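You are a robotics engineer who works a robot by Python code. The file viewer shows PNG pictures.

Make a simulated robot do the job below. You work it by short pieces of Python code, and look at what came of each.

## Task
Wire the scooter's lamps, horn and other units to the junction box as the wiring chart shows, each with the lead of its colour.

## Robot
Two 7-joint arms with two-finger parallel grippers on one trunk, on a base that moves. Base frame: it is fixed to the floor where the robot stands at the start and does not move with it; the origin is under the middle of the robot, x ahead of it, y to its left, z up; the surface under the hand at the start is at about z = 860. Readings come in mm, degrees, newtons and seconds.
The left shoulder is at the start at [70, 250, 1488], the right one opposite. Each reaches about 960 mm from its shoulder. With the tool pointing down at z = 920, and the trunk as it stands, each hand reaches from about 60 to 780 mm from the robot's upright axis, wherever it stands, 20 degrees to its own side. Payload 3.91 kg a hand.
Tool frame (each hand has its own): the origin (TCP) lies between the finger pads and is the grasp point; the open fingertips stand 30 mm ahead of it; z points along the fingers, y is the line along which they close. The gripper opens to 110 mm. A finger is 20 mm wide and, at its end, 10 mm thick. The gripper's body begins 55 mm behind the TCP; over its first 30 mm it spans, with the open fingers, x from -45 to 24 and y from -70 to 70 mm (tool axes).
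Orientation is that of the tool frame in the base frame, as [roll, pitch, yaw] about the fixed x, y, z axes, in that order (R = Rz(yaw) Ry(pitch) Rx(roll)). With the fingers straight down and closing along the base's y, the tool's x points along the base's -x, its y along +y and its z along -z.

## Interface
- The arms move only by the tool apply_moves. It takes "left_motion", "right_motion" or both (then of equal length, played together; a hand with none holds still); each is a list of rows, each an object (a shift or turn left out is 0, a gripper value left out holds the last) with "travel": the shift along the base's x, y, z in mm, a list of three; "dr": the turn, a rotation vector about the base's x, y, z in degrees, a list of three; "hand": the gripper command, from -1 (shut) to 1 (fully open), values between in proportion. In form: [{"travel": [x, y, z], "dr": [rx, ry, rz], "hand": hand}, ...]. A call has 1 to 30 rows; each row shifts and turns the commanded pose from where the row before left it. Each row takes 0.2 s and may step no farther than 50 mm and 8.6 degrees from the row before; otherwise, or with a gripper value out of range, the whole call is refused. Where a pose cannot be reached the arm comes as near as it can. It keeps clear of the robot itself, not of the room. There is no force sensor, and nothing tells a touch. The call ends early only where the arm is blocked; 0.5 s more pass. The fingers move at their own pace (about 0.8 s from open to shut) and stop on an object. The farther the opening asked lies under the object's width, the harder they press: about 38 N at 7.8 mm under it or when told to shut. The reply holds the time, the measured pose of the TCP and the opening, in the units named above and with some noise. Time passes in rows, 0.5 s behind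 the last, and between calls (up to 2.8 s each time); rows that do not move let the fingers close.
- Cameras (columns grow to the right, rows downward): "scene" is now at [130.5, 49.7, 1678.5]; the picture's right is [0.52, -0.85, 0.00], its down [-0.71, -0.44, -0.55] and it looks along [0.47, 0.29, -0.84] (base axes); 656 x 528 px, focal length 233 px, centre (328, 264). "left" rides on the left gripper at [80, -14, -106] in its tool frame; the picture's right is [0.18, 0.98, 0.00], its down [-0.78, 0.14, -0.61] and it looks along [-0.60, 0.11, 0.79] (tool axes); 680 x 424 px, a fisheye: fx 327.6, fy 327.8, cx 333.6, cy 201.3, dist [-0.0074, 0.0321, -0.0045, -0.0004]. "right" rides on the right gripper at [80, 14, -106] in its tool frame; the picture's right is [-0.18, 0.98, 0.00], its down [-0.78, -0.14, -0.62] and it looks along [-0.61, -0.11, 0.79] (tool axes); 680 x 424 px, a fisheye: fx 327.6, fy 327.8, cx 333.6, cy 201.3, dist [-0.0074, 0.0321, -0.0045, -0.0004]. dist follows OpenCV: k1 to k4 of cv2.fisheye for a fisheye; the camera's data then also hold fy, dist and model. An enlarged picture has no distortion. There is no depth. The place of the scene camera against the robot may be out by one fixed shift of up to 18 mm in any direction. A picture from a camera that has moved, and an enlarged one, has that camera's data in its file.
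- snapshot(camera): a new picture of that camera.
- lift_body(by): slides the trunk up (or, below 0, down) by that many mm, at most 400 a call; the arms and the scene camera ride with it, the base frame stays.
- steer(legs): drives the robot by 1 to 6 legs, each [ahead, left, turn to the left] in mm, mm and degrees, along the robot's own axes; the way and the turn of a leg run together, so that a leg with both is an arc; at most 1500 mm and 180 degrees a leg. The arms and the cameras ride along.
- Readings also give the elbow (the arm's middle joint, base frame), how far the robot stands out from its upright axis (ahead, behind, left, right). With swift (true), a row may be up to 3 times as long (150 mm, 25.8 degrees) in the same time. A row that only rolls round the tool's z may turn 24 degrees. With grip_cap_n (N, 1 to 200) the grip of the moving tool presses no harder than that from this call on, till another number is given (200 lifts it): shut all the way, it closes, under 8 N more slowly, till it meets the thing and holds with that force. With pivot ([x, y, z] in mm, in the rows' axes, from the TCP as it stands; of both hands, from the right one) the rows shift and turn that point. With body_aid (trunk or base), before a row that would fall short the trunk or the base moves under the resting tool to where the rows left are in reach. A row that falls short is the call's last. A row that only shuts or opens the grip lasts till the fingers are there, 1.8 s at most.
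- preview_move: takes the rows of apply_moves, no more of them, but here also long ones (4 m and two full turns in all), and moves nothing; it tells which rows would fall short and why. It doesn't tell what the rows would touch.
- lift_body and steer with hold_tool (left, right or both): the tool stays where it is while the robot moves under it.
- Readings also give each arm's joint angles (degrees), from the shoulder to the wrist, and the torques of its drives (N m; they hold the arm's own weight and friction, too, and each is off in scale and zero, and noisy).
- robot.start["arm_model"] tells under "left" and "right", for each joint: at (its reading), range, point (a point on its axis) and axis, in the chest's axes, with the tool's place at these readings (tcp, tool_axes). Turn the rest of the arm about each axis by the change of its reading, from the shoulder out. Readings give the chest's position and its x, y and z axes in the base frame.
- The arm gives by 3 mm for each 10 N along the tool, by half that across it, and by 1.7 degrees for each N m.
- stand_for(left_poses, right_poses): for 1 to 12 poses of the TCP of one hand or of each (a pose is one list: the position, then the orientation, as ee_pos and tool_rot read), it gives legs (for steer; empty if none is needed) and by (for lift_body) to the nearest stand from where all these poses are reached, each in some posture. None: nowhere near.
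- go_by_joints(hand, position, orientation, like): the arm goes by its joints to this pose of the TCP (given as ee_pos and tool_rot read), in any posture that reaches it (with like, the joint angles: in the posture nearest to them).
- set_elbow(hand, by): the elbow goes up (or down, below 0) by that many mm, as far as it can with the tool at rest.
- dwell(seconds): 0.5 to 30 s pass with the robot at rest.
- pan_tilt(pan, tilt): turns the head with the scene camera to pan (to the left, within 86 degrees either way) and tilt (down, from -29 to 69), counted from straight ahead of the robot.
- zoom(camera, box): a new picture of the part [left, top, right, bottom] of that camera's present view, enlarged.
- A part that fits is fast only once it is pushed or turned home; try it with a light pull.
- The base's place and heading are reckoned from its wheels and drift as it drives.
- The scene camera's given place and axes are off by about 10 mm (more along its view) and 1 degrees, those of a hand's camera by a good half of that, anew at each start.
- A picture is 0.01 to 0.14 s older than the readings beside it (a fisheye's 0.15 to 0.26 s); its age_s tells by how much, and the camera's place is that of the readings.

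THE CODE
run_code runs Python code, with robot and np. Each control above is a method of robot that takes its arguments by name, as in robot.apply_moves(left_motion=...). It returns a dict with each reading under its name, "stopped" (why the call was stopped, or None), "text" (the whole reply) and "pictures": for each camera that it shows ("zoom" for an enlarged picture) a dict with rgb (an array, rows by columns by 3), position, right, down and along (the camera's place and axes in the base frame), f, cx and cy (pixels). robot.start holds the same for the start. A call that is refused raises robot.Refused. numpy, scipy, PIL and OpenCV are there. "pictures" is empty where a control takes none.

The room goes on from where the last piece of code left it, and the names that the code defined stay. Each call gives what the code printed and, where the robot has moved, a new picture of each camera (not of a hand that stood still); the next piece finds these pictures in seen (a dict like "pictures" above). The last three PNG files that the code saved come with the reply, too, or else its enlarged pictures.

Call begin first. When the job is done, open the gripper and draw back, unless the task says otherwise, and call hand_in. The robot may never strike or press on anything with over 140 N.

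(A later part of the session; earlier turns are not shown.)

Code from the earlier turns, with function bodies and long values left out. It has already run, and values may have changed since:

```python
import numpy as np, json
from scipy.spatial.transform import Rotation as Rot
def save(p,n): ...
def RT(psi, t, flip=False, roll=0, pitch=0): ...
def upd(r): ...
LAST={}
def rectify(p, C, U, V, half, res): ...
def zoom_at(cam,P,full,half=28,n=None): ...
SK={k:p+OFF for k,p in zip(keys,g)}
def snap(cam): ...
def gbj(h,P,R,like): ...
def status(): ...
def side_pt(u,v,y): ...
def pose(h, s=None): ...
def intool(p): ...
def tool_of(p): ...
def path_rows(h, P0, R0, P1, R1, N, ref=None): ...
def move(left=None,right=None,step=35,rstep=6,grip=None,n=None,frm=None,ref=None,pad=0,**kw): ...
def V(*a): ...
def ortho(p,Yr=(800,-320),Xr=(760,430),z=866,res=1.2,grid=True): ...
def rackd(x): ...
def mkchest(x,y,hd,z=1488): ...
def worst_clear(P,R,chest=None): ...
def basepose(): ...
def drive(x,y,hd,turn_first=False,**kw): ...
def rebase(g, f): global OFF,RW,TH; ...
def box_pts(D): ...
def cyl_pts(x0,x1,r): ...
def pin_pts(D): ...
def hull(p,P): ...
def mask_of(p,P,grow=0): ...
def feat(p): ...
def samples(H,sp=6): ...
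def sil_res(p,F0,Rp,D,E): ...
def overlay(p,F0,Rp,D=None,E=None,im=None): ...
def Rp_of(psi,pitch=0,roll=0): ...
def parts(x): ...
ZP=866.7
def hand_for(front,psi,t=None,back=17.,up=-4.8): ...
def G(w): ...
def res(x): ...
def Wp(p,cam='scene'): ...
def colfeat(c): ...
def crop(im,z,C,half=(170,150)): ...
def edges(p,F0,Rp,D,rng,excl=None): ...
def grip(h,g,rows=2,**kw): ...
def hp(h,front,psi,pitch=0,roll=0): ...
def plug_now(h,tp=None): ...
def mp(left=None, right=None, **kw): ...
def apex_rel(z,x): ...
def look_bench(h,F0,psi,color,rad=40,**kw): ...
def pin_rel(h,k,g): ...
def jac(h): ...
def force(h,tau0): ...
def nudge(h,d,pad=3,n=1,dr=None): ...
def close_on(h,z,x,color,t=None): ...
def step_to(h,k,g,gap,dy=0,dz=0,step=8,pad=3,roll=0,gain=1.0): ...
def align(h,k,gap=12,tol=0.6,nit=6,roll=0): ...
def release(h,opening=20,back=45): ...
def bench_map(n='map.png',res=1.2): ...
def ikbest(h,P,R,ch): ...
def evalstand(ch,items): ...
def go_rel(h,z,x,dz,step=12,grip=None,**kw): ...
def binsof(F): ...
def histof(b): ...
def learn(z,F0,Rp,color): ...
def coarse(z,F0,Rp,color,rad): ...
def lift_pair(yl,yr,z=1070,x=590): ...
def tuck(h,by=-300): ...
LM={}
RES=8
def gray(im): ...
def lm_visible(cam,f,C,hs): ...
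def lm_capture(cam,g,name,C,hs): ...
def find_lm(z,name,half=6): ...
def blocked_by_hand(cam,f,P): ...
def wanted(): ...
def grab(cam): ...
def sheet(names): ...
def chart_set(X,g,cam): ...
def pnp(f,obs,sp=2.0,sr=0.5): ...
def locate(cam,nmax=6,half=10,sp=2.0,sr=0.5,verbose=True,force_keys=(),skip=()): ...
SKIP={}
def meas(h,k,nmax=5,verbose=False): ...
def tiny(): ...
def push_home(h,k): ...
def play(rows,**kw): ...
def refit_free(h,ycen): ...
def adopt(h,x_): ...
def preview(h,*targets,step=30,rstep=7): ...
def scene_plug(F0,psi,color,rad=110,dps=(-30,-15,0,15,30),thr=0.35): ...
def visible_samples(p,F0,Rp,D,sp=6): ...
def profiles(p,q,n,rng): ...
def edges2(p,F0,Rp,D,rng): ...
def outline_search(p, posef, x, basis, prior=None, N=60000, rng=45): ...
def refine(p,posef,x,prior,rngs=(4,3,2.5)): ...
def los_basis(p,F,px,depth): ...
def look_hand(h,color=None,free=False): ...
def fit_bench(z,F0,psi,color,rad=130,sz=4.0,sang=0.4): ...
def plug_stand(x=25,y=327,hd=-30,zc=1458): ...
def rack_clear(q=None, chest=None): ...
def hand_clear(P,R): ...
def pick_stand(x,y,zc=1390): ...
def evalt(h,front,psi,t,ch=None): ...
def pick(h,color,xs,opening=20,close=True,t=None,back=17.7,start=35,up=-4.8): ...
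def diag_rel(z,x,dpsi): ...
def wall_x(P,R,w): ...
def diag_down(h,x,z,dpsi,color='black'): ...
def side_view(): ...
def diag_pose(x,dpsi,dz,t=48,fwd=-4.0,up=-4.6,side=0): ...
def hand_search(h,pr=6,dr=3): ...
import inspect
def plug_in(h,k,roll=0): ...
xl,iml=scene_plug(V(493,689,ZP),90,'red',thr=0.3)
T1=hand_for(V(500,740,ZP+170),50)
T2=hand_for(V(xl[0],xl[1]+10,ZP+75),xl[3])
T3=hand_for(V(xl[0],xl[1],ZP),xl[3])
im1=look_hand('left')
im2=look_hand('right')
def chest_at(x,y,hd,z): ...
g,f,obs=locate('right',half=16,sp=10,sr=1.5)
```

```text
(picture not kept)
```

```python
tiny()
print(preview('left',hp('left',(610,100,1225),0),hp('left',(625,-40,1205),0),hp('left',(680,-48,1110),0))[:300])
print(preview('right',hp('right',(605,-110,1215),0),hp('right',(600,-222,1180),0))[:300])
mp(left=((610,100,1225),0),right=((605,-110,1215),0),step=25); status()
mp(left=((625,-35,1205),0),right=((600,-222,1185),0),step=22,pad=3); status()
s=snap('scene'); z1=zoom_at('scene',V(600,-80,1130),s,half=75); save(z1['rgb'],'t.png')
```

```text
left hand would fall short: row 6, 7, 8, 9, 10, 11, 12, 13, 14, 15 (row 6: the arm would meet the other arm; short by 23.0 mm and 0.0 degrees; the last pose is in reach with the trunk moved by 50.0 mm; with body_aid the robot looks for a place from which the rows are in reach)
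every row is in reach
left P [ 577.5   98.3 1247. ] rpy [-179.8   48.7 -179.7] w 11.0 q [  26.  -10.  -31.  112.  -39. -108.   40.] el [ 335.  341. 1106.]
right P [ 573.2 -111.2 1237.3] rpy [-179.6   50.2 -179.8] w 10.9 q [ 33.  10. -20. 105.  25. -81.  -1.] el [ 137.  -95. 1126.]
chest [  35.  319. 1451.] t 996.9 stopped None rack 184
left P [ 591.9  -32.8 1228.6] rpy [-179.5   48.5 -179.8] w 11.0 q [  40.  -14.  -39.   86.  -31. -104.   58.] el [ 382.  285. 1163.]
right P [ 564.8 -220.1 1205.5] rpy [ 180.    50.2 -179.9] w 10.9 q [ 33.  17. -13.  95.  36. -74. -11.] el [ 109. -137. 1140.]
chest [  34.  319. 1451.] t 999.5 stopped None rack 94
at 1000 s; pictures: scene, right, left, t.png
```

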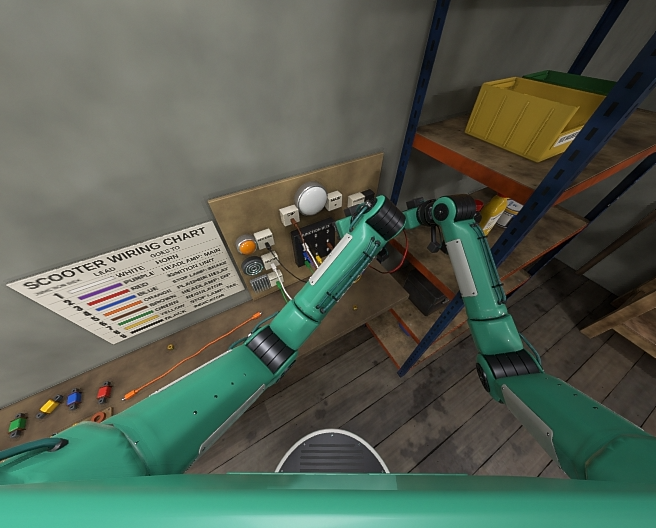

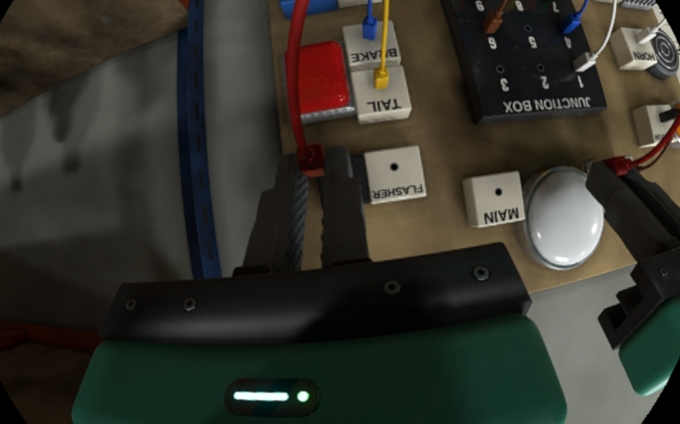

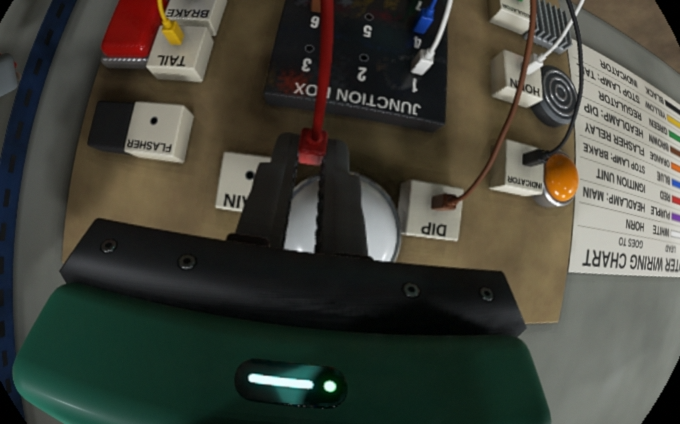

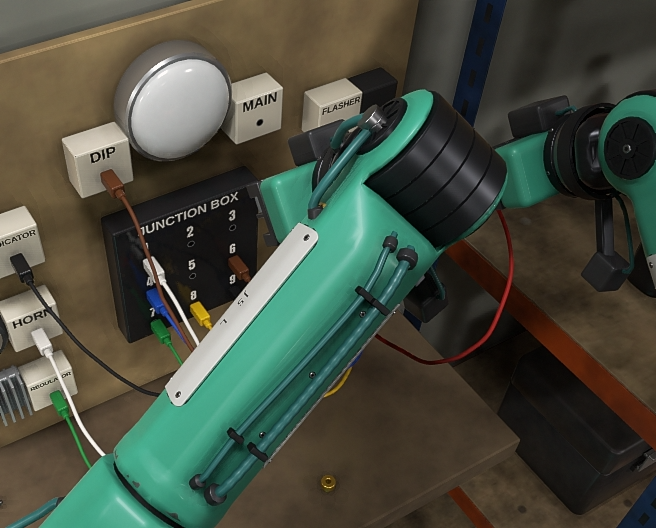

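```python
tiny()
mp(left=((665,-48,1135),0),right=((605,-222,1150),0),step=18)
mp(left=(SK['j3']+V(-30,0,0),0),step=12,pad=3); status()
im=look_hand('left'); save(im,'t.png'); meas('left','j3')
```

```text
left P [ 653.6  -49.6 1117.2] rpy [-179.4   47.7 -179.8] w 11.0 q [ 39. -12. -38.  69. -29. -87.  65.] el [ 391.  297. 1158.]
right P [ 570.3 -220.8 1170.5] rpy [ 180.    50.2 -179.9] w 10.9 q [ 32.  16. -14.  92.  35. -69. -13.] el [ 103. -128. 1134.]
chest [  34.  319. 1451.] t 1002.6 stopped None rack 95
left red in hand: front [16.78  0.03  4.8 ] y/p/r [0.1 0.3 0.4] q [75.    0.22  0.97] w 11.0
left j3 front [-30.14  -0.55   0.45] tip [-0.59  0.37] rpy [ 0.1  0.5 -0.2] j2 tailL indR regR d7 e0.22
at 1003 s; pictures: scene, right, left, t.png
```

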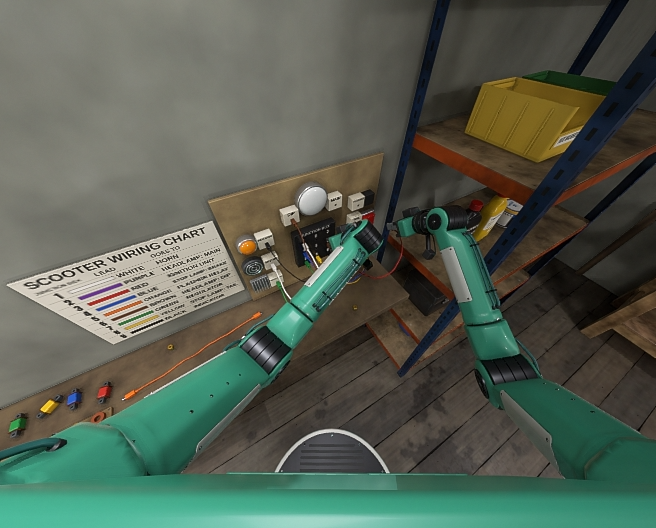

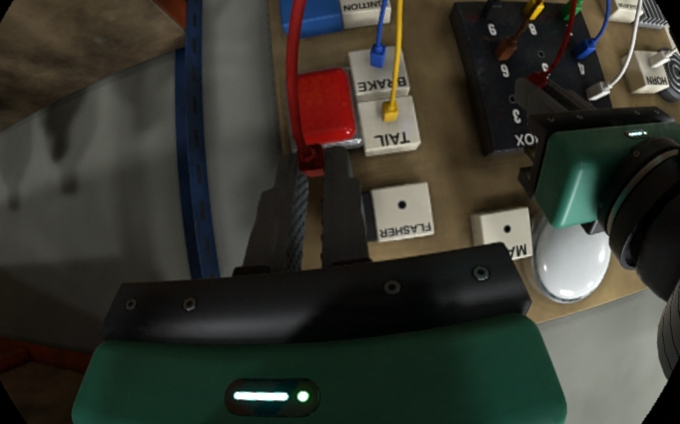

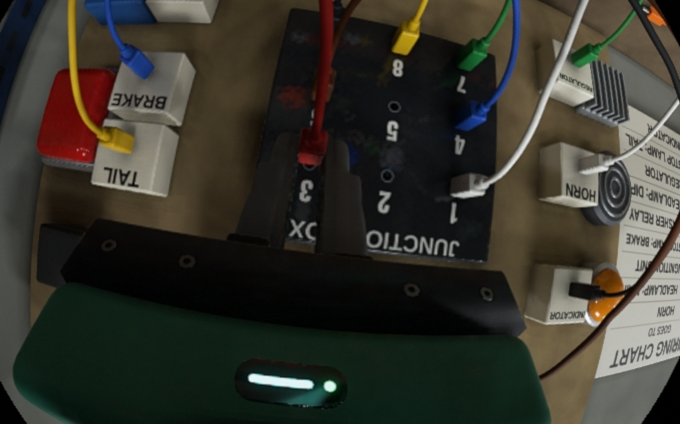

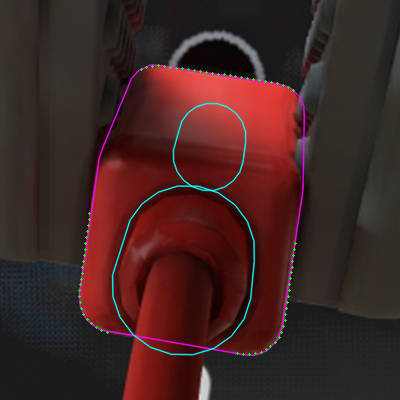

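```python
tiny(); plug_in('left','j3')
```

```text
left j3 front [-30.14  -0.55   0.45] tip [-0.59  0.37] rpy [ 0.1  0.5 -0.2] j2 tailL indR regR d7 e0.22
left j3 front [-12.14  -0.17   0.82] tip [-0.2   0.86] rpy [-0.1 -0.3 -0.2] j2 tailL indR regL d7 e0.25
left j3 front [-12.47  -0.25  -0.32] tip [-0.2  -0.34] rpy [0.2 0.1 0.3] j2 tailL indR regL d7 e0.24
left red in hand: front [16.82  0.04  4.77] y/p/r [ 0.1  0.3 -0.3] q [75.    0.32  0.99] w 11.0
left j3 front [-12.43  -0.24  -0.34] tip [-0.18 -0.37] rpy [-0.5  0.2  0.3] j2 tailL indR regL d7 e0.24
left j3 front [-7.21  0.07 -0.04] tip [ 0.1  -0.12] rpy [-0.6  0.5  0.2] j2 tailL indR regL d7 e0.26
   cmd -5.5 force [3.  2.2 2.1]
left j3 front [-4.11  0.04 -0.03] tip [ 0.06 -0.16] rpy [-0.6  0.8  0.1] j2 tailL indR regL d7 e0.25
   cmd 0.5 force [9.  1.2 2.2]
left j3 front [ 0.74  0.01 -0.09] tip [ 0.05 -0.22] rpy [-0.6  0.8  0.2] j2 tailL indR regL d7 e0.27
   cmd 4.5 force [8.4 1.  3.1]
left j3 front [ 0.74  0.02 -0.08] tip [ 0.05 -0.23] rpy [-0.5  0.9  0.2] j2 tailL indR regL d7 e0.25
   cmd 7.0 force [13.  -0.   3.3]
left j3 front [ 0.65  0.05 -0.12] tip [ 0.06 -0.14] rpy [-0.8  0.1  0. ] j2 tailL indR d7 hornR e0.21
   pull test: moved -0.09 force [-6.4  5.5  1.6]
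left red in hand: front [16.74  0.03  4.8 ] y/p/r [ 0.1  0.3 -0.5] q [75.    0.27  0.99] w 11.0
left P [ 683.9  -47.7 1115.9] rpy [-179.2   48.1 -179.3] w 11.0 q [ 41. -11. -36.  65. -28. -84.  65.] el [ 404.  291. 1172.]
right P [ 570.2 -222.7 1170.7] rpy [180.   50.2 180. ] w 10.9 q [ 32.  16. -14.  92.  35. -69. -13.] el [ 105. -130. 1134.]
chest [  34.  319. 1452.] t 1011.8 stopped None rack 95
at 1012 s; pictures: scene, left, t.png
```

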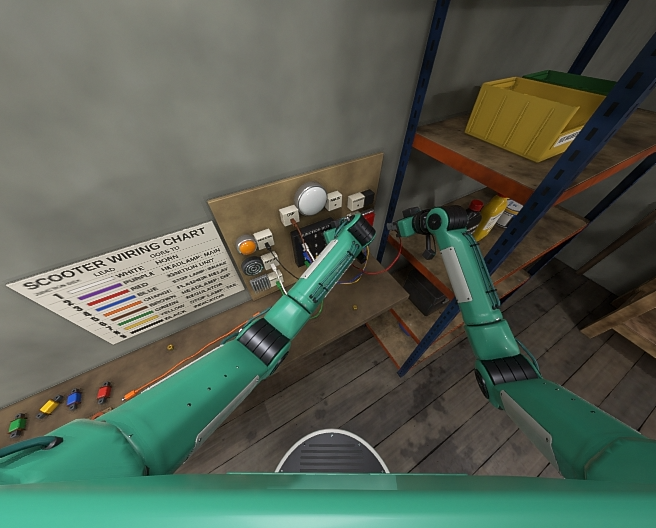

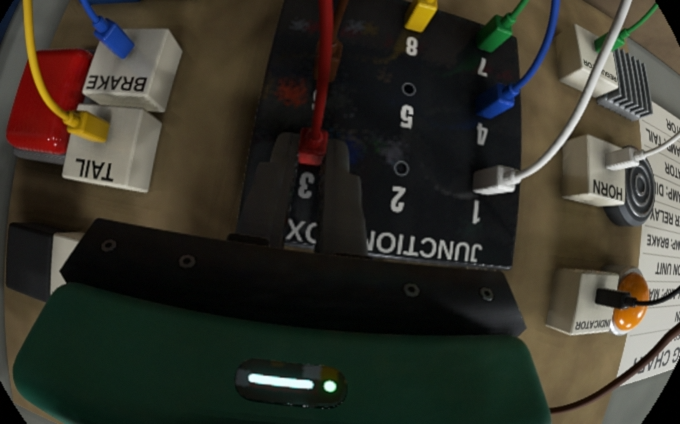

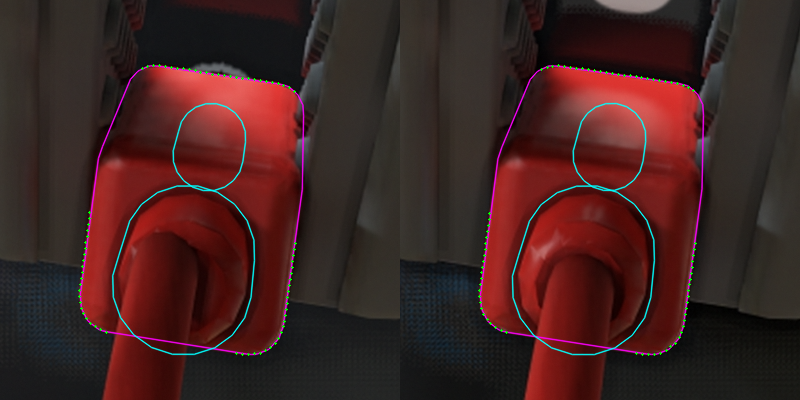

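```python
release('left',20,60)
P,R=pose('left'); move(left=(V(590,-45,1235),R),step=20)
move(left=(V(595,150,1245),R),step=30); move(left=(V(600,290,1210),R),step=30); move(left=(V(595,380,1150),R),step=30,pad=3); status()
s=snap('scene'); z1=zoom_at('scene',V(620,-80,1060),s,half=60); save(z1['rgb'],'t.png')
print(preview('right',hp('right',(575,-205,1060),0,0,10),hp('right',(590,-192,975),0,0,22),hp('right',(600,-190,955),0,0,25),hp('right',(665,-188,955),0,0,25),hp('right',(715,-170,955),0,0,25))[:300])
```

```text
left P [ 594.1  378.1 1149.8] rpy [-178.8   47.7 -179.1] w 19.8 q [ -6.   8.  -1. 137. -17. -88.  30.] el [ 221.  570. 1056.]
right P [ 571.2 -220.3 1170.6] rpy [-179.9   50.2 -179.9] w 10.9 q [ 32.  16. -14.  91.  35. -69. -13.] el [ 103. -129. 1135.]
chest [  33.  321. 1452.] t 1021.6 stopped None rack 96
every row is in reach
at 1022 s; pictures: scene, left, t.png
```

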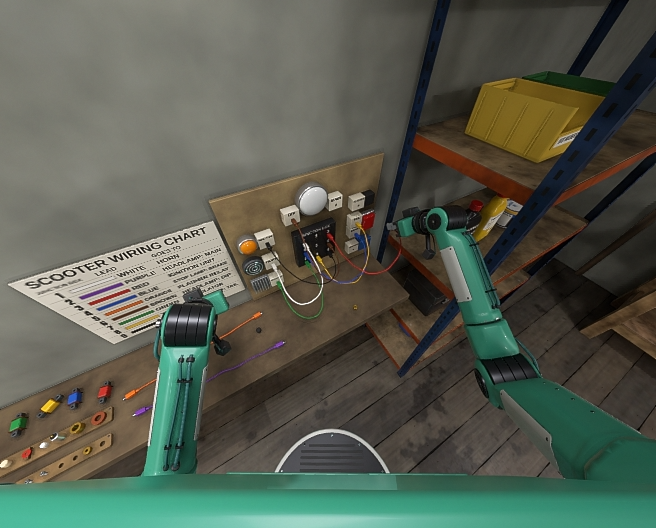

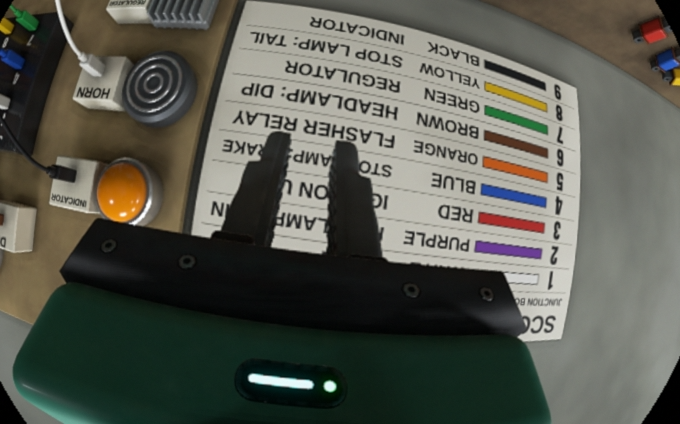

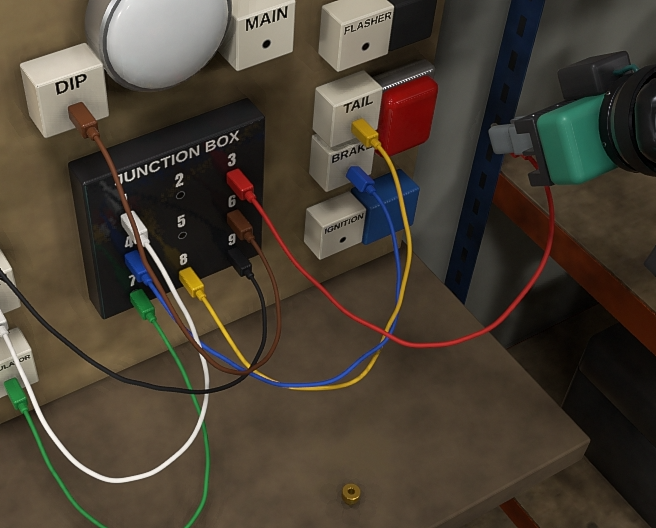

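```python
tiny()
mp(right=((575,-205,1060),0,0,10),step=20); 
mp(right=((590,-192,975),0,0,22),step=18)
mp(right=((610,-190,955),0,0,25),step=15,pad=3); status(); print(hand_clear(*pose('right')) if 'hand_clear' in globals() else '')
s=snap('scene'); z1=zoom_at('scene',V(600,-130,1010),s,half=55); save(z1['rgb'],'t.png')
```

```text
left P [ 593.9  378.2 1150.1] rpy [-178.8   47.9 -179.1] w 19.8 q [ -6.   8.  -1. 137. -17. -88.  30.] el [ 220.  567. 1058.]
right P [ 575.8 -199.6  975.4] rpy [144.2  44.3 153.4] w 10.9 q [ 26.  10.  -9.  65.  58. -55. -30.] el [ 101.  -79. 1105.]
chest [  33.  322. 1451.] t 1026.5 stopped None rack 92
37.48450098539638
at 1027 s; pictures: scene, right, t.png
```

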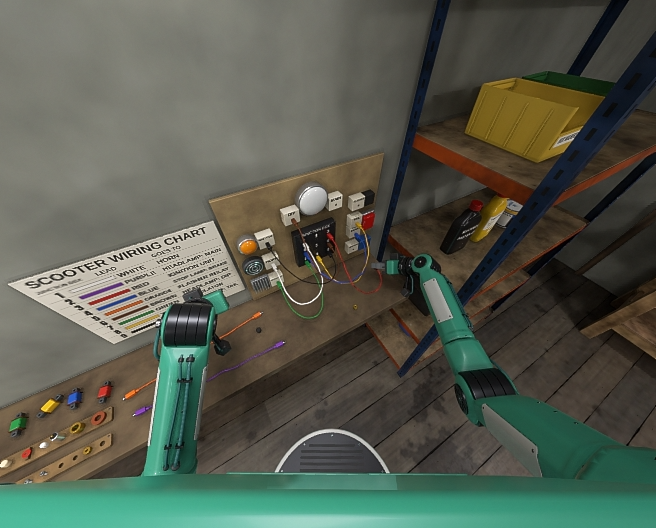

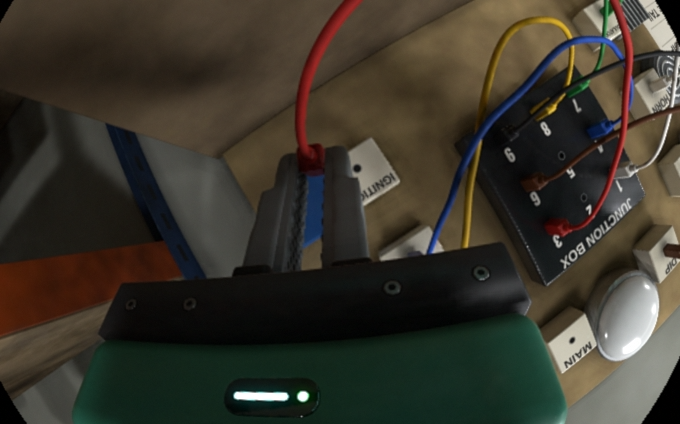

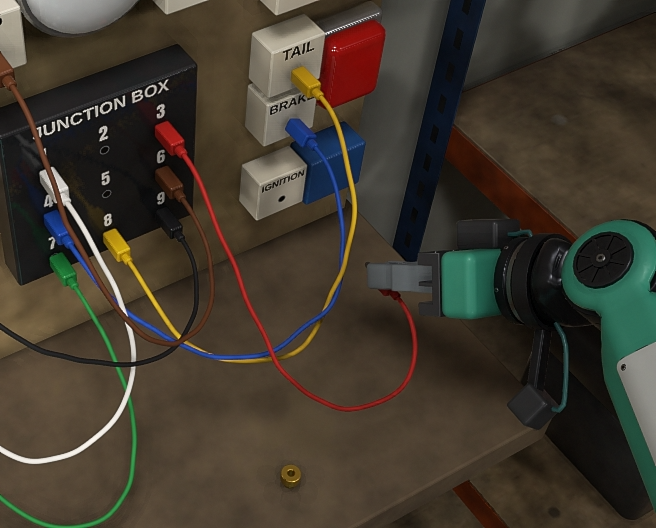

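```python
tiny()
mp(right=((665,-188,955),0,0,25),step=12)
mp(right=((685,-173,955.5),0,0,25),step=8,pad=3); status()
im=look_hand('right'); save(im,'t2.png'); meas('right','ign')
s=snap('scene'); z1=zoom_at('scene',V(640,-150,1020),s,half=40); save(z1['rgb'],'t.png')
```

```text
left P [ 594.3  378.2 1149.9] rpy [-178.8   47.9 -179.1] w 19.8 q [ -6.   8.  -1. 137. -17. -88.  30.] el [ 224.  571. 1055.]
right P [ 651.  -182.8  975.2] rpy [144.2  44.3 153.4] w 10.9 q [ 37.   4. -10.  48.  57. -50. -33.] el [ 177.  -76. 1145.]
chest [  34.  321. 1451.] t 1029.9 stopped None rack 104
right red in hand: front [17.19 -0.5   5.16] y/p/r [-0.   0.6  0.1] q [37.    0.25  0.87] w 10.9
right ign front [-33.94  -3.03  -0.14] tip [-3.16 -0.17] rpy [24.9  0.2 -0.8] j5 jbR d6 j2 e0.07
at 1030 s; pictures: scene, right, t2.png, t.png
```

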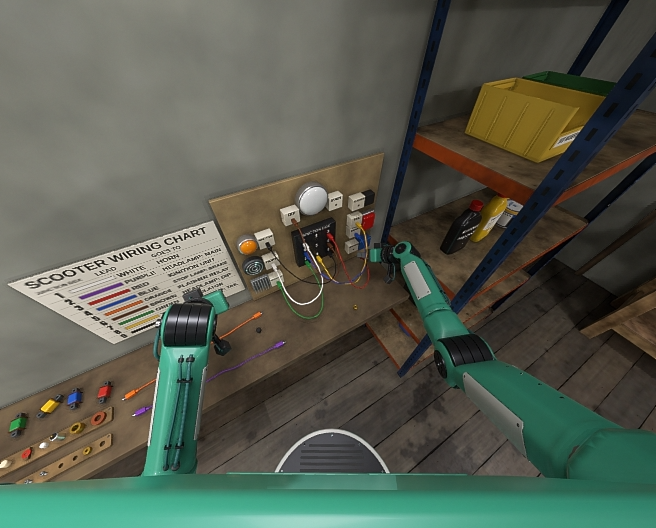

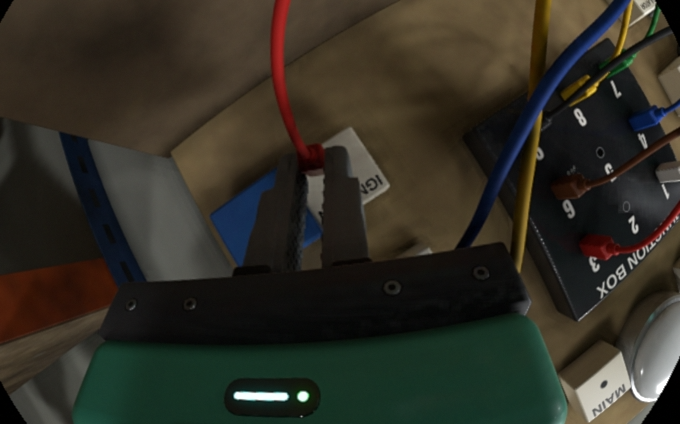

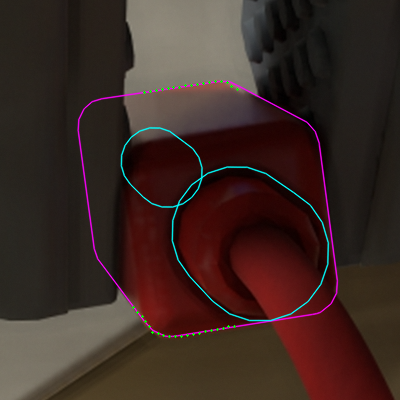

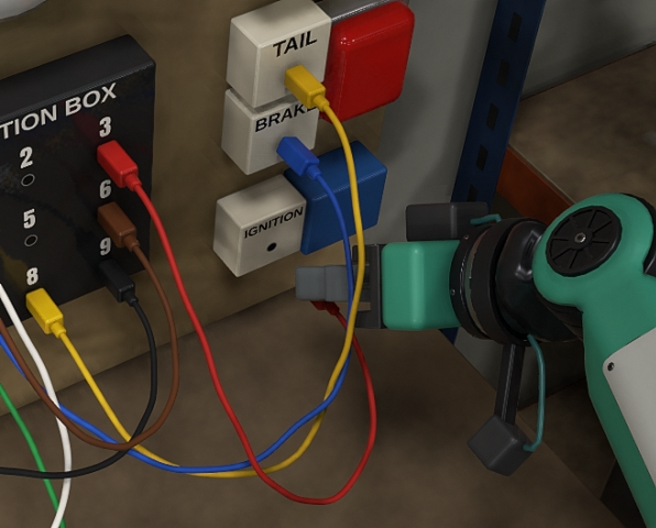

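```python
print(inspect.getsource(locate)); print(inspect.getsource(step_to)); print({k:np.round(v['P'] if isinstance(v,dict) else v[0]).tolist() for k,v in LM.items()})
g,F,T,a=meas('right','ign',nmax=8,verbose=True); tiny()
```

```text
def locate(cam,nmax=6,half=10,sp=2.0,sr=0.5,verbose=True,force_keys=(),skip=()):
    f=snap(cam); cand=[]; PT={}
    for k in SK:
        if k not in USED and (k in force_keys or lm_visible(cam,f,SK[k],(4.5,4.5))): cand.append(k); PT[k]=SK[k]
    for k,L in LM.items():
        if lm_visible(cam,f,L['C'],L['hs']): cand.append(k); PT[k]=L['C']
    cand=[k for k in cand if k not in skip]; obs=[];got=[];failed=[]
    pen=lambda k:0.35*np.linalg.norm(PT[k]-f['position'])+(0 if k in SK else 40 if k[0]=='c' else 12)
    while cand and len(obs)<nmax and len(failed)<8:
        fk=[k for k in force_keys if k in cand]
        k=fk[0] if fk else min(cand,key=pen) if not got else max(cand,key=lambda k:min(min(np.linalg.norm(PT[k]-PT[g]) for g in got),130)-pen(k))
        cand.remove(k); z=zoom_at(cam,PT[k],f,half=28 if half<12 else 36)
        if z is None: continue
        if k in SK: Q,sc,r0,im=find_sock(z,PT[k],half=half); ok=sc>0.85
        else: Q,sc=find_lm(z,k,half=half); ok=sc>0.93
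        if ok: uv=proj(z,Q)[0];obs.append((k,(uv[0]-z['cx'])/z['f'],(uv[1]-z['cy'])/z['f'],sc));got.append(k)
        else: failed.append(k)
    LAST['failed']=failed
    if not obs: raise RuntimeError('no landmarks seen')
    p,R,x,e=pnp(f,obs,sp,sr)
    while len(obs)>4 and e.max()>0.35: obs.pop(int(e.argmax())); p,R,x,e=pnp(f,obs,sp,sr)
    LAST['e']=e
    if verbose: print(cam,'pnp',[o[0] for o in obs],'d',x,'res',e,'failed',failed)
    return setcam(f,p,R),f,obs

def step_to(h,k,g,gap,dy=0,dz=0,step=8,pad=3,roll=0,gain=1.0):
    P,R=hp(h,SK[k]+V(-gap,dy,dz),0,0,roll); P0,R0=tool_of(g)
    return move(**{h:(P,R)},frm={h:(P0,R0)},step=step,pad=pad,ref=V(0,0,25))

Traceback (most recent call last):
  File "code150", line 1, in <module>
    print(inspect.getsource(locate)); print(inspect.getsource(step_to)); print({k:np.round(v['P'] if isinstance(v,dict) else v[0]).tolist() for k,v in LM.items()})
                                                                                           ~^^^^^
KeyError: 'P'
at 1030 s; pictures: none, as the robot has not moved
```

```python
print({k:(np.round(v['C']).tolist(),v['hs']) for k,v in LM.items()})
f=snap('right'); print([k for k,L in LM.items() if lm_visible('right',f,L['C'],L['hs'])], SKIP.get(('right','ign')))
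g,F,T,a=meas('right','ign',nmax=8,verbose=True)
z=zoom_at('right',SK['ign']+V(0,10,5),g,half=50); im=z['rgb'].copy()
for k in ('ignL','ignR'):
    print(k,find_lm(z,k,half=7))
save(im,'t.png')
```

```text
{'d1': ([715.0, 48.0, 1110.0], (6, 9)), 'd2': ([715.0, 0.0, 1110.0], (6, 9)), 'd3': ([715.0, -48.0, 1110.0], (6, 9)), 'd4': ([715.0, 48.0, 1063.0], (6, 9)), 'd5': ([715.0, 0.0, 1064.0], (6, 9)), 'd7': ([715.0, 48.0, 1017.0], (6, 9)), 'd8': ([715.0, -0.0, 1017.0], (6, 9)), 'd9': ([715.0, -48.0, 1017.0], (6, 9)), 'regL': ([715.0, 180.0, 974.0], (9, 7)), 'regR': ([715.0, 160.0, 974.0], (9, 7)), 'hornL': ([715.0, 180.0, 1074.0], (9, 7)), 'hornR': ([715.0, 160.0, 1074.0], (9, 7)), 'ignL': ([715.0, -160.0, 974.0], (9, 7)), 'ignR': ([715.0, -180.0, 974.0], (9, 7)), 'brakeL': ([715.0, -160.0, 1064.0], (9, 7)), 'brakeR': ([715.0, -180.0, 1064.0], (9, 7)), 'tailL': ([715.0, -160.0, 1116.0], (9, 7)), 'tailR': ([715.0, -180.0, 1116.0], (9, 7)), 'd6': ([715.0, -48.0, 1064.0], (6, 9)), 'c0': ([753.0, 444.0, 959.0], (12, 9)), 'c1': ([753.0, 371.0, 959.0], (12, 9)), 'c2': ([753.0, 499.0, 959.0], (12, 9)), 'c3': ([753.0, 444.0, 1017.0], (12, 9)), 'c4': ([753.0, 359.0, 1017.0], (12, 9)), 'c5': ([753.0, 444.0, 1075.0], (12, 9)), 'c6': ([753.0, 364.0, 1075.0], (12, 9)), 'c7': ([753.0, 339.0, 988.0], (12, 9)), 'indL': ([715.0, 180.0, 1175.0], (9, 7)), 'indR': ([715.0, 160.0, 1175.0], (9, 7)), 'flashL': ([715.0, -160.0, 1195.0], (9, 7)), 'flashR': ([715.0, -180.0, 1195.0], (9, 7)), 'mainL': ([715.0, -67.0, 1230.0], (9, 7)), 'mainR': ([715.0, -87.0, 1230.0], (9, 7)), 'dipL': ([715.0, 84.0, 1230.0], (9, 7)), 'dipR': ([715.0, 70.0, 1230.0], (9, 7)), 'jbL': ([715.0, 40.0, 1129.0], (9, 7)), 'jbR': ([715.0, -40.0, 1129.0], (9, 7))}
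['d2', 'd3', 'd4', 'd5', 'd7', 'd8', 'd9', 'd6', 'jbR'] set()
right pnp ['j5', 'jbR', 'd6', 'j2', 'd7', 'd4', 'd8', 'd2'] d [-2.63  0.96  1.3  -0.02 -0.05 -0.16] res [0.33 0.2  0.03 0.35 0.15 0.03 0.24 0.22] failed ['d9', 'd3', 'd5']
right ign front [-31.96  -3.3    0.06] tip [-3.3   0.01] rpy [24.9  0.3 -0. ] j5 jbR d6 j2 d7 d4 d8 d2 e0.35
ignL (array([ 714.7 , -161.31,  972.93]), 0.48928695917129517)
ignR (array([ 714.7 , -185.54,  973.34]), 0.3668212294578552)
at 1030 s; pictures: t.png
```

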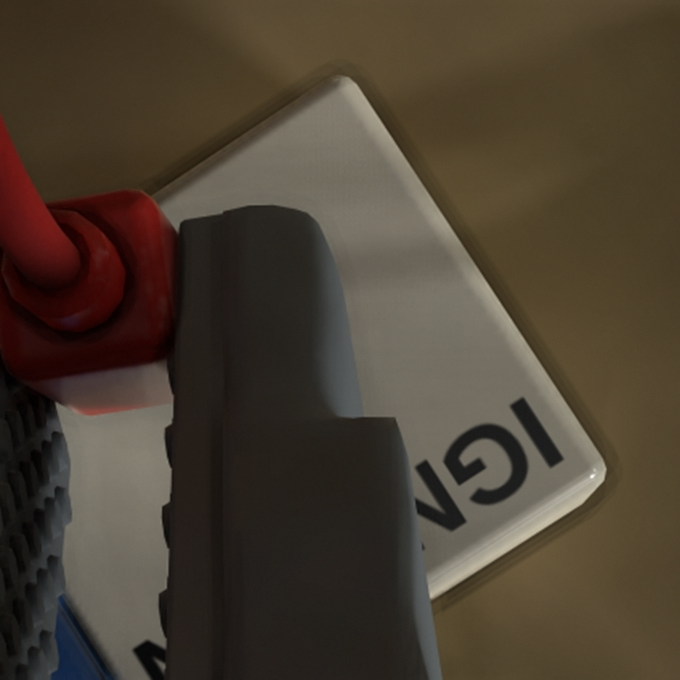

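```python
L=LM['ignL']; print(RES,L['T'].shape)
w=int(round(8*RES))
LM['ignI']=dict(L,C=L['C']+V(0,5,0),hs=(4,7),T=L['T'][:,:w].copy())
print(find_lm(z,'ignI',half=7), LM['ignI']['C'], lm_visible('right',g,LM['ignI']['C'],(4,7)))
im,_,_=rectify(z,LM['ignI']['C'],[0,-1,0],[0,0,-1],(11,14),RES)
T=L['T']; T8=np.uint8(np.clip((T-T.min())/(T.max()-T.min())*255,0,255)); can=np.zeros((im.shape[0],T8.shape[1],3),np.uint8); can[:T8.shape[0]]=T8[...,None]
save(np.hstack([im,can]),'t.png')
```

```text
8 (113, 145)
(array([ 714.7 , -156.34,  972.94]), 0.9852619767189026) [ 714.7  -155.46  974.48] False
at 1030 s; pictures: t.png
```

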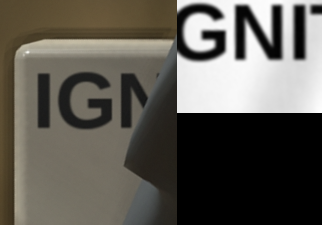

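```python
LM['ignI']['T']=LM['ignL']['T'][:,:65].copy()
_lmv=lm_visible
def lm_visible(cam,f,C,hs):
    if C is LM['ignI']['C']: return cam=='right' and np.linalg.norm(f['position']-C)<260
    return _lmv(cam,f,C,hs)
tiny()
g,F,T,a=meas('right','ign',nmax=7,verbose=True)
step_to('right','ign',g,20,roll=25)
g,F,T,a=meas('right','ign',nmax=7,verbose=True)
if 'ignI' not in LAST['failed']:
    step_to('right','ign',g,12,roll=25)
    g,F,T,a=meas('right','ign',nmax=7,verbose=True)
im=look_hand('right'); save(im,'t.png')
```

```text
right pnp ['ignI', 'j5', 'j2', 'd7', 'd4'] d [ 0.56 -1.17  1.07  0.04 -0.11  0.59] res [0.02 0.03 0.04 0.06 0.06] failed ['d9']
right ign front [-28.62  -3.19  -0.02] tip [-3.07 -0.05] rpy [24.9  0.3  0.7] ignI j5 j2 d7 d4 e0.06
right pnp ['j5', 'd6', 'j2', 'd7', 'd4', 'd8'] d [-2.64  0.75  2.88 -0.05  0.38 -0.12] res [0.28 0.15 0.03 0.06 0.14 0.15] failed ['ignI', 'd9']
right ign front [-23.6    0.89   0.01] tip [ 0.83 -0.03] rpy [25.1  0.2 -0.3] j5 d6 j2 d7 d4 d8 e0.28
right red in hand: front [17.15 -0.49  5.24] y/p/r [-0.1  0.4  0. ] q [38.    0.27  1.  ] w 10.9
at 1031 s; pictures: scene, right, t.png
```

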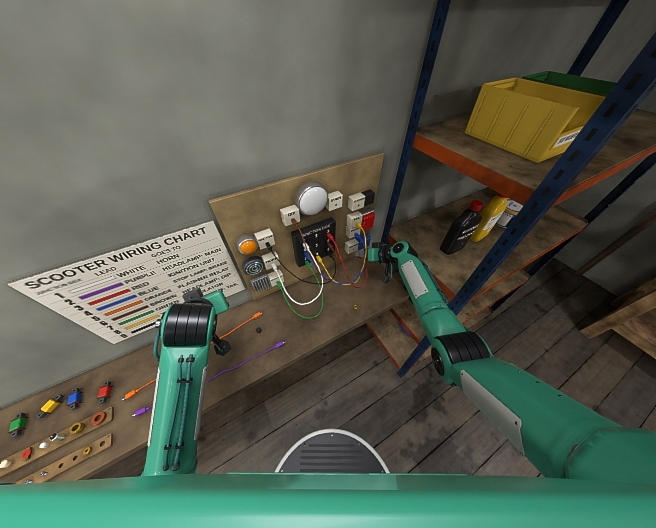

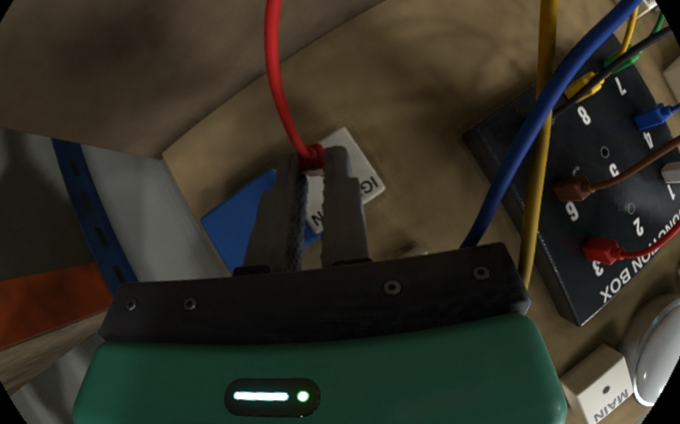

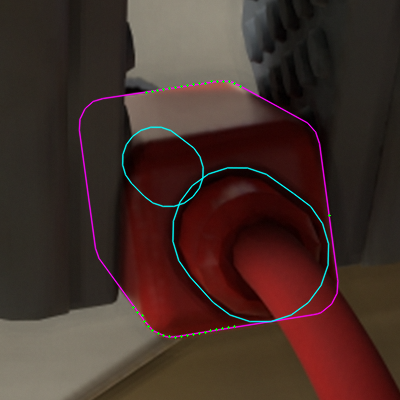

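```python
Q,sc=find_lm(z,'ignI',half=7); sh=Q-LM['ignI']['C']; print(sh,sc)
Cn=V(714.7,-150.3,977.5)
im,_,_=rectify(z,Cn+sh,[0,-1,0],[0,0,-1],(3.5,5),RES)
LM['ignI']=dict(C=Cn,hs=(3.5,5),T=gray(im)); print(find_lm(z,'ignI',half=7)[0]-Cn)
SKIP['right','ign']={'jbR','d6','d9'}
g,F,T,a=meas('right','ign',nmax=7,verbose=True)
z2=zoom_at('right',SK['ign']+V(0,8,5),g,half=50); save(z2['rgb'],'t.png')
```

```text
[ 0.   -0.88 -1.54] 0.9818835854530334
[ 0.   -0.88 -1.54]
right pnp ['ignI', 'j5', 'd7', 'd4', 'd8', 'j2'] d [-1.25 -0.2   2.06 -0.01  0.16  0.2 ] res [0.02 0.16 0.04 0.07 0.32 0.05] failed ['d3']
right ign front [-22.07   0.87  -0.12] tip [ 0.84 -0.1 ] rpy [25.1 -0.1 -0.2] ignI j5 d7 d4 d8 j2 e0.32
at 1031 s; pictures: t.png
```

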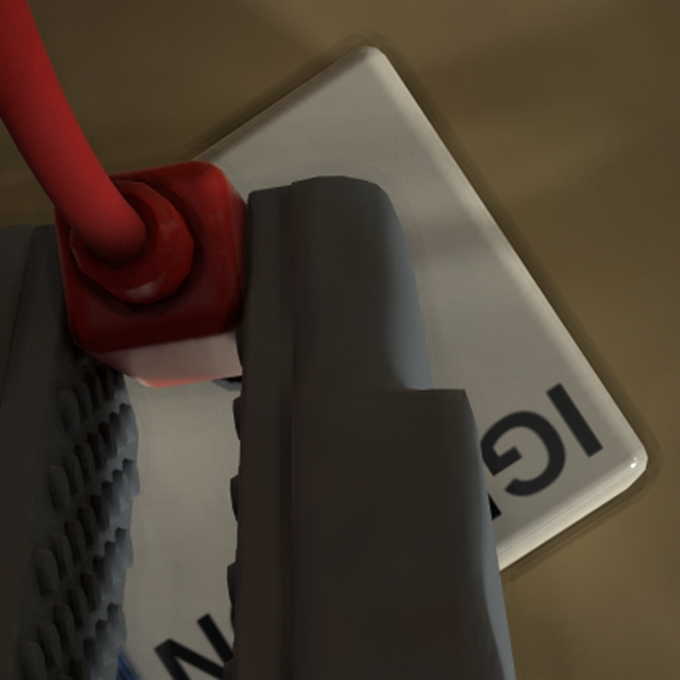

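```python
SKIP['right','ign']|={'d8','d3'}
g,F,T,a=align('right','ign',roll=25)
im=look_hand('right')
g,F,T,a=align('right','ign',roll=25)
z2=zoom_at('right',SK['ign']+V(0,8,5),g,half=50); save(z2['rgb'],'t.png'); status()
```

```text
right ign front [-19.87   0.87  -0.46] tip [ 0.89 -0.32] rpy [25.1 -0.9  0.1] ignI j5 d2 d7 d4 e0.24
right ign front [-12.07  -0.38  -0.27] tip [-0.37 -0.3 ] rpy [25.1  0.2  0. ] ignI j5 d2 d7 d4 e0.21
right red in hand: front [17.16 -0.5   5.21] y/p/r [-0.   0.3  0.1] q [38.    0.33  0.95] w 10.9
right ign front [-12.06  -0.38  -0.31] tip [-0.37 -0.31] rpy [25.2  0.   0. ] ignI j5 d2 d7 d4 e0.21
left P [ 594.5  378.3 1149.8] rpy [-178.8   47.9 -179.1] w 19.8 q [ -6.   8.  -1. 137. -17. -88.  30.] el [ 224.  571. 1055.]
right P [ 666.1 -178.3  975.4] rpy [144.2  43.8 152.8] w 10.9 q [ 39.   3. -11.  44.  56. -49. -34.] el [ 194.  -72. 1155.]
chest [  34.  321. 1451.] t 1032.7 stopped None rack 107
at 1033 s; pictures: scene, right, t.png
```

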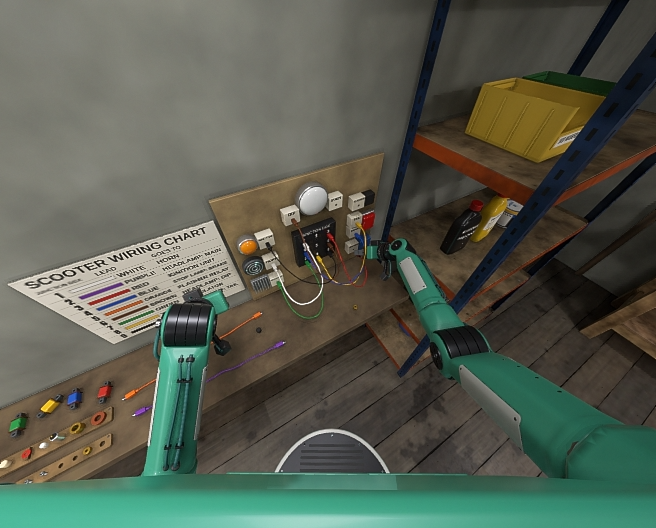

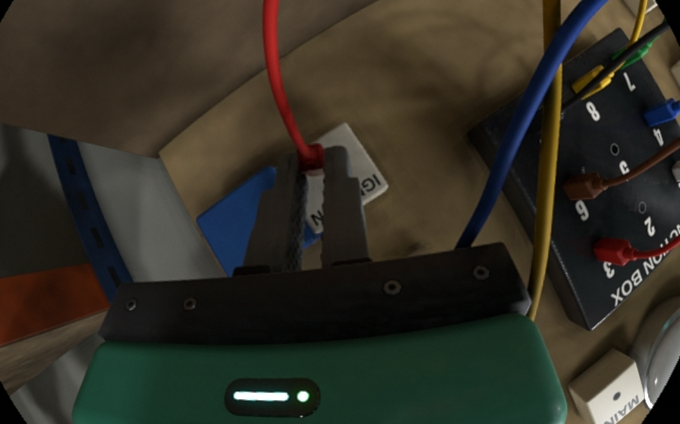

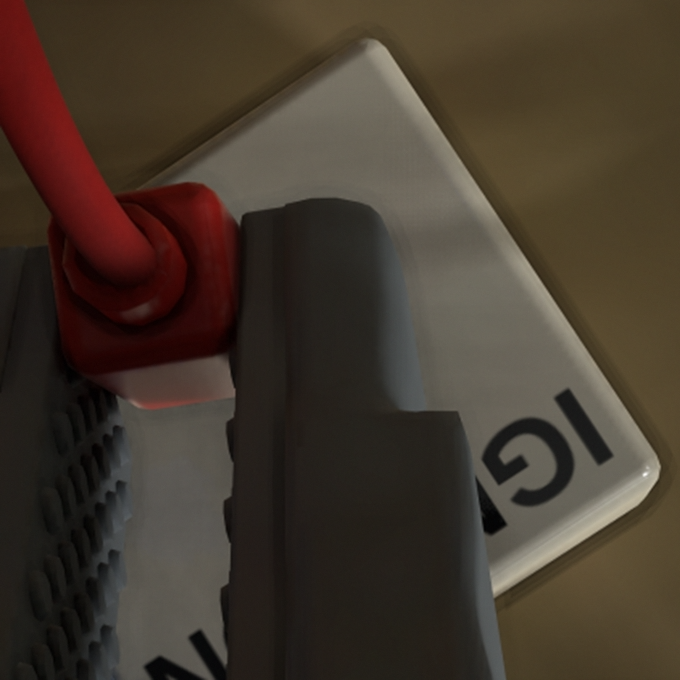

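```python
tiny(); push_home('right','ign'); im=look_hand('right'); save(im,'t.png'); status()
```

```text
right ign front [-5.88  0.29  0.2 ] tip [0.31 0.13] rpy [25.2  0.5  0.1] ignI j5 d7 j2 e0.02
   cmd -5.5 force [ 1.1  0.6 -0.2]
right ign front [-2.    0.48 -0.13] tip [ 0.53 -0.24] rpy [25.2  0.7  0.4] ignI j5 d7 j2 e0.03
   cmd 0.5 force [ 7.4 -0.9 -0.8]
right ign front [-0.23  0.45 -0.13] tip [ 0.53 -0.26] rpy [25.3  0.8  0.5] ignI j5 j2 d7 e0.03
   cmd 4.5 force [13.  -2.3 -1.5]
right ign front [ 3.65  0.47 -0.17] tip [ 0.54 -0.3 ] rpy [25.2  0.8  0.4] ignI j5 j2 d7 e0.03
   cmd 7.0 force [ 9.6 -1.2 -0. ]
right ign front [ 3.94  0.48 -0.2 ] tip [ 0.57 -0.33] rpy [25.3  0.9  0.6] ignI j5 j2 d7 e0.03
   cmd 9.5 force [14.5 -1.7 -1.5]
right ign front [ 4.03  0.52 -0.17] tip [ 0.52 -0.22] rpy [25.1  0.3  0. ] ignI j5 j2 d7 e0.03
   pull test: moved 0.09 force [-8.3  1.4  4.5]
right red in hand: front [17.18 -0.5   5.2 ] y/p/r [ 0.   0.3 -0. ] q [38.    0.15  0.92] w 10.9
left P [ 594.8  378.7 1150.2] rpy [-178.6   47.9 -179.3] w 19.8 q [ -7.   8.  -1. 137. -17. -89.  30.] el [ 224.  570. 1054.]
right P [ 682.3 -178.9  976.4] rpy [144.3  43.6 152.7] w 10.9 q [ 43.   1. -10.  38.  57. -47. -36.] el [ 211.  -71. 1169.]
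chest [  34.  321. 1451.] t 1040.2 stopped None rack 107
at 1040 s; pictures: scene, right, t.png
```

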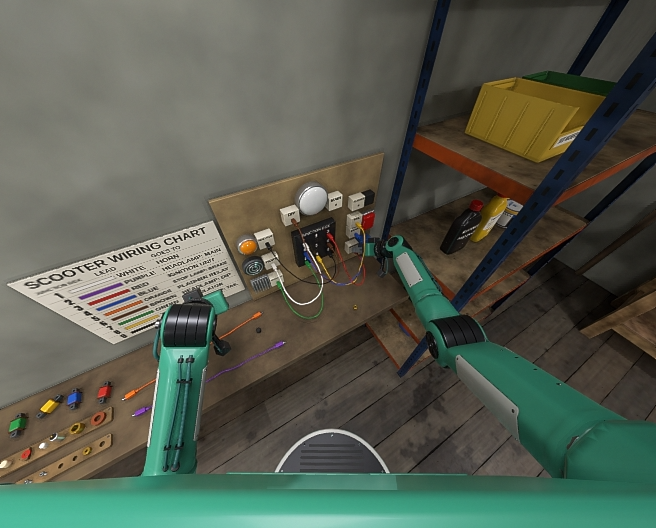

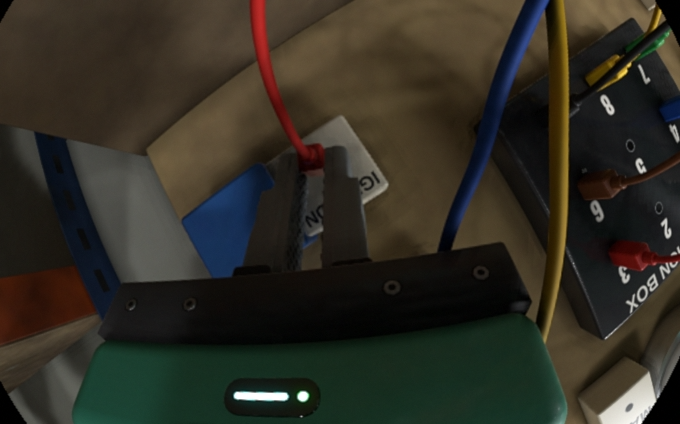

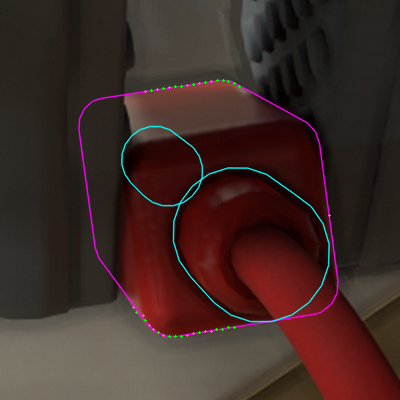

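```python
release('right',18,28)
P,R=pose('right'); move(right=(V(600,-200,1003),R),step=12); move(right=(V(545,-200,1030),R),step=15)
move(right=(V(530,-200,1130),RT(0,50)),step=20,pad=3); status()
s=snap('scene'); z1=zoom_at('scene',V(650,-100,1040),s,half=48); save(z1['rgb'],'t.png')
```

```text
left P [ 595.6  376.6 1149.8] rpy [-178.8   47.8 -179.2] w 19.8 q [ -6.   8.  -1. 137. -17. -89.  30.] el [ 224.  566. 1055.]
right P [ 531.1 -198.6 1130.6] rpy [179.6  49.9 179.7] w 17.8 q [ 24.  18. -14.  97.  35. -67. -12.] el [  57. -117. 1110.]
chest [  33.  320. 1449.] t 1047.3 stopped None rack 114
at 1047 s; pictures: scene, right, t.png
```

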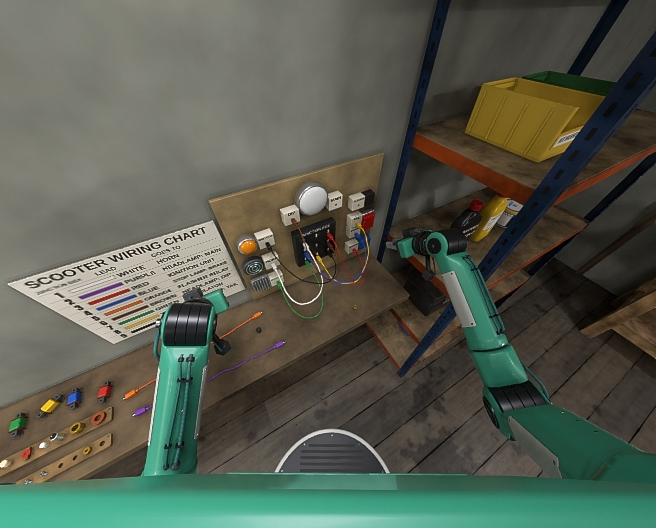

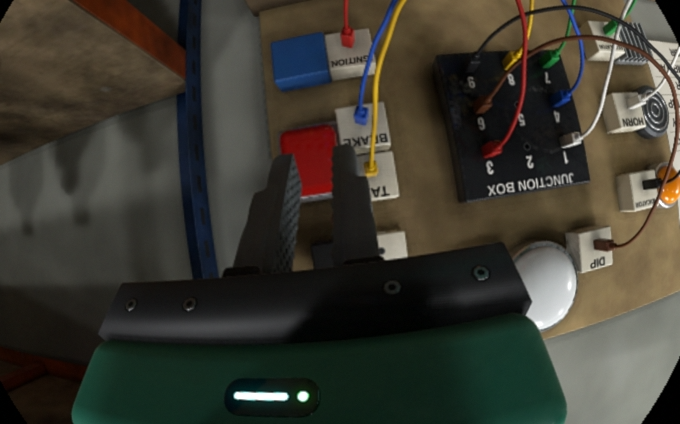

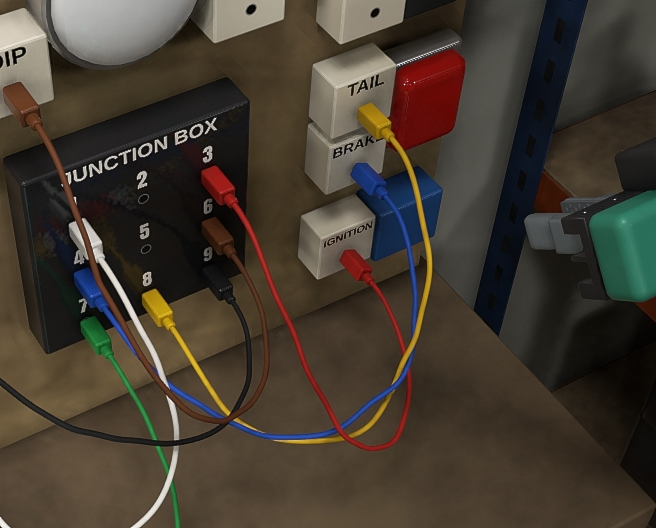

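```python
tiny()
P,R=pose('right'); move(right=(V(535,-150,1250),R),step=30); move(right=(V(545,100,1270),R),step=30,pad=1); status()
p,h0=basepose(); drive(p[0],p[1],-12,hold_tool='both'); 
P,R=pose('left'); move(left=(V(570,560,1180),R),step=35)
drive(p[0],p[1],0,hold_tool='both'); status()
pick_stand(85,545); status()
g,f,obs=locate('right',half=16,sp=10,sr=1.5); rebase(g,f)
P,R=pose('left'); move(left=(V(580,900,1200),RT(20,48)),step=35,pad=3)
bench_map('t.png')
```

```text
left P [ 596.3  380.  1150.5] rpy [-178.6   47.8 -179.1] w 19.8 q [ -6.   8.  -1. 137. -17. -88.  30.] el [ 223.  568. 1059.]
right P [ 546.   100.1 1268.6] rpy [180.   50.2 180. ] w 17.8 q [ 31.  -4. -39. 116.   5. -93.  17.] el [ 174.   -2. 1118.]
chest [  35.  322. 1450.] t 1051.7 stopped None rack 282
base (array([ 27.5 , 324.72]), np.float64(-11.306996258901222)) None
base (array([ 38.99, 321.08]), np.float64(-0.4069962589012235)) None
left P [ 570.8  560.8 1179.1] rpy [-178.7   47.6 -178.8] w 19.8 q [  6.  12.  -8. 131.   4. -88.  14.] el [ 166.  648. 1061.]
right P [ 547.2  104.4 1269.3] rpy [ 179.4   50.1 -179.9] w 17.8 q [  17.   15.  -15.  139.    5. -103.   21.] el [ 239.  -29. 1086.]
chest [  40.  320. 1451.] t 1059.1 stopped None rack 244
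base (array([ 80.88, 545.04]), np.float64(-0.30699625890122384)) None
left P [ 614.3  784.1 1179.8] rpy [-178.5   47.6 -178.8] w 19.8 q [ 14.  11.  -7. 135.   6. -99.  14.] el [ 265.  870. 1013.]
right P [ 591.7  327.8 1269.7] rpy [ 179.6   50.  -179.9] w 17.8 q [  28.   13.  -14.  140.    8. -115.   21.] el [ 347.  209. 1053.]
chest [  83.  544. 1391.] t 1063.5 stopped None rack 478
right pnp ['indL', 'dipR', 'j2', 'c6', 'hornL', 'main'] d [ 2.26  0.7  -0.36 -0.03 -0.12 -0.29] res [0.02 0.06 0.02 0.26 0.07 0.01] failed []
rebase: yaw -0.29 shift [ 2.26  0.7  -0.36]
at 1065 s; pictures: scene, right, left, t.png
```

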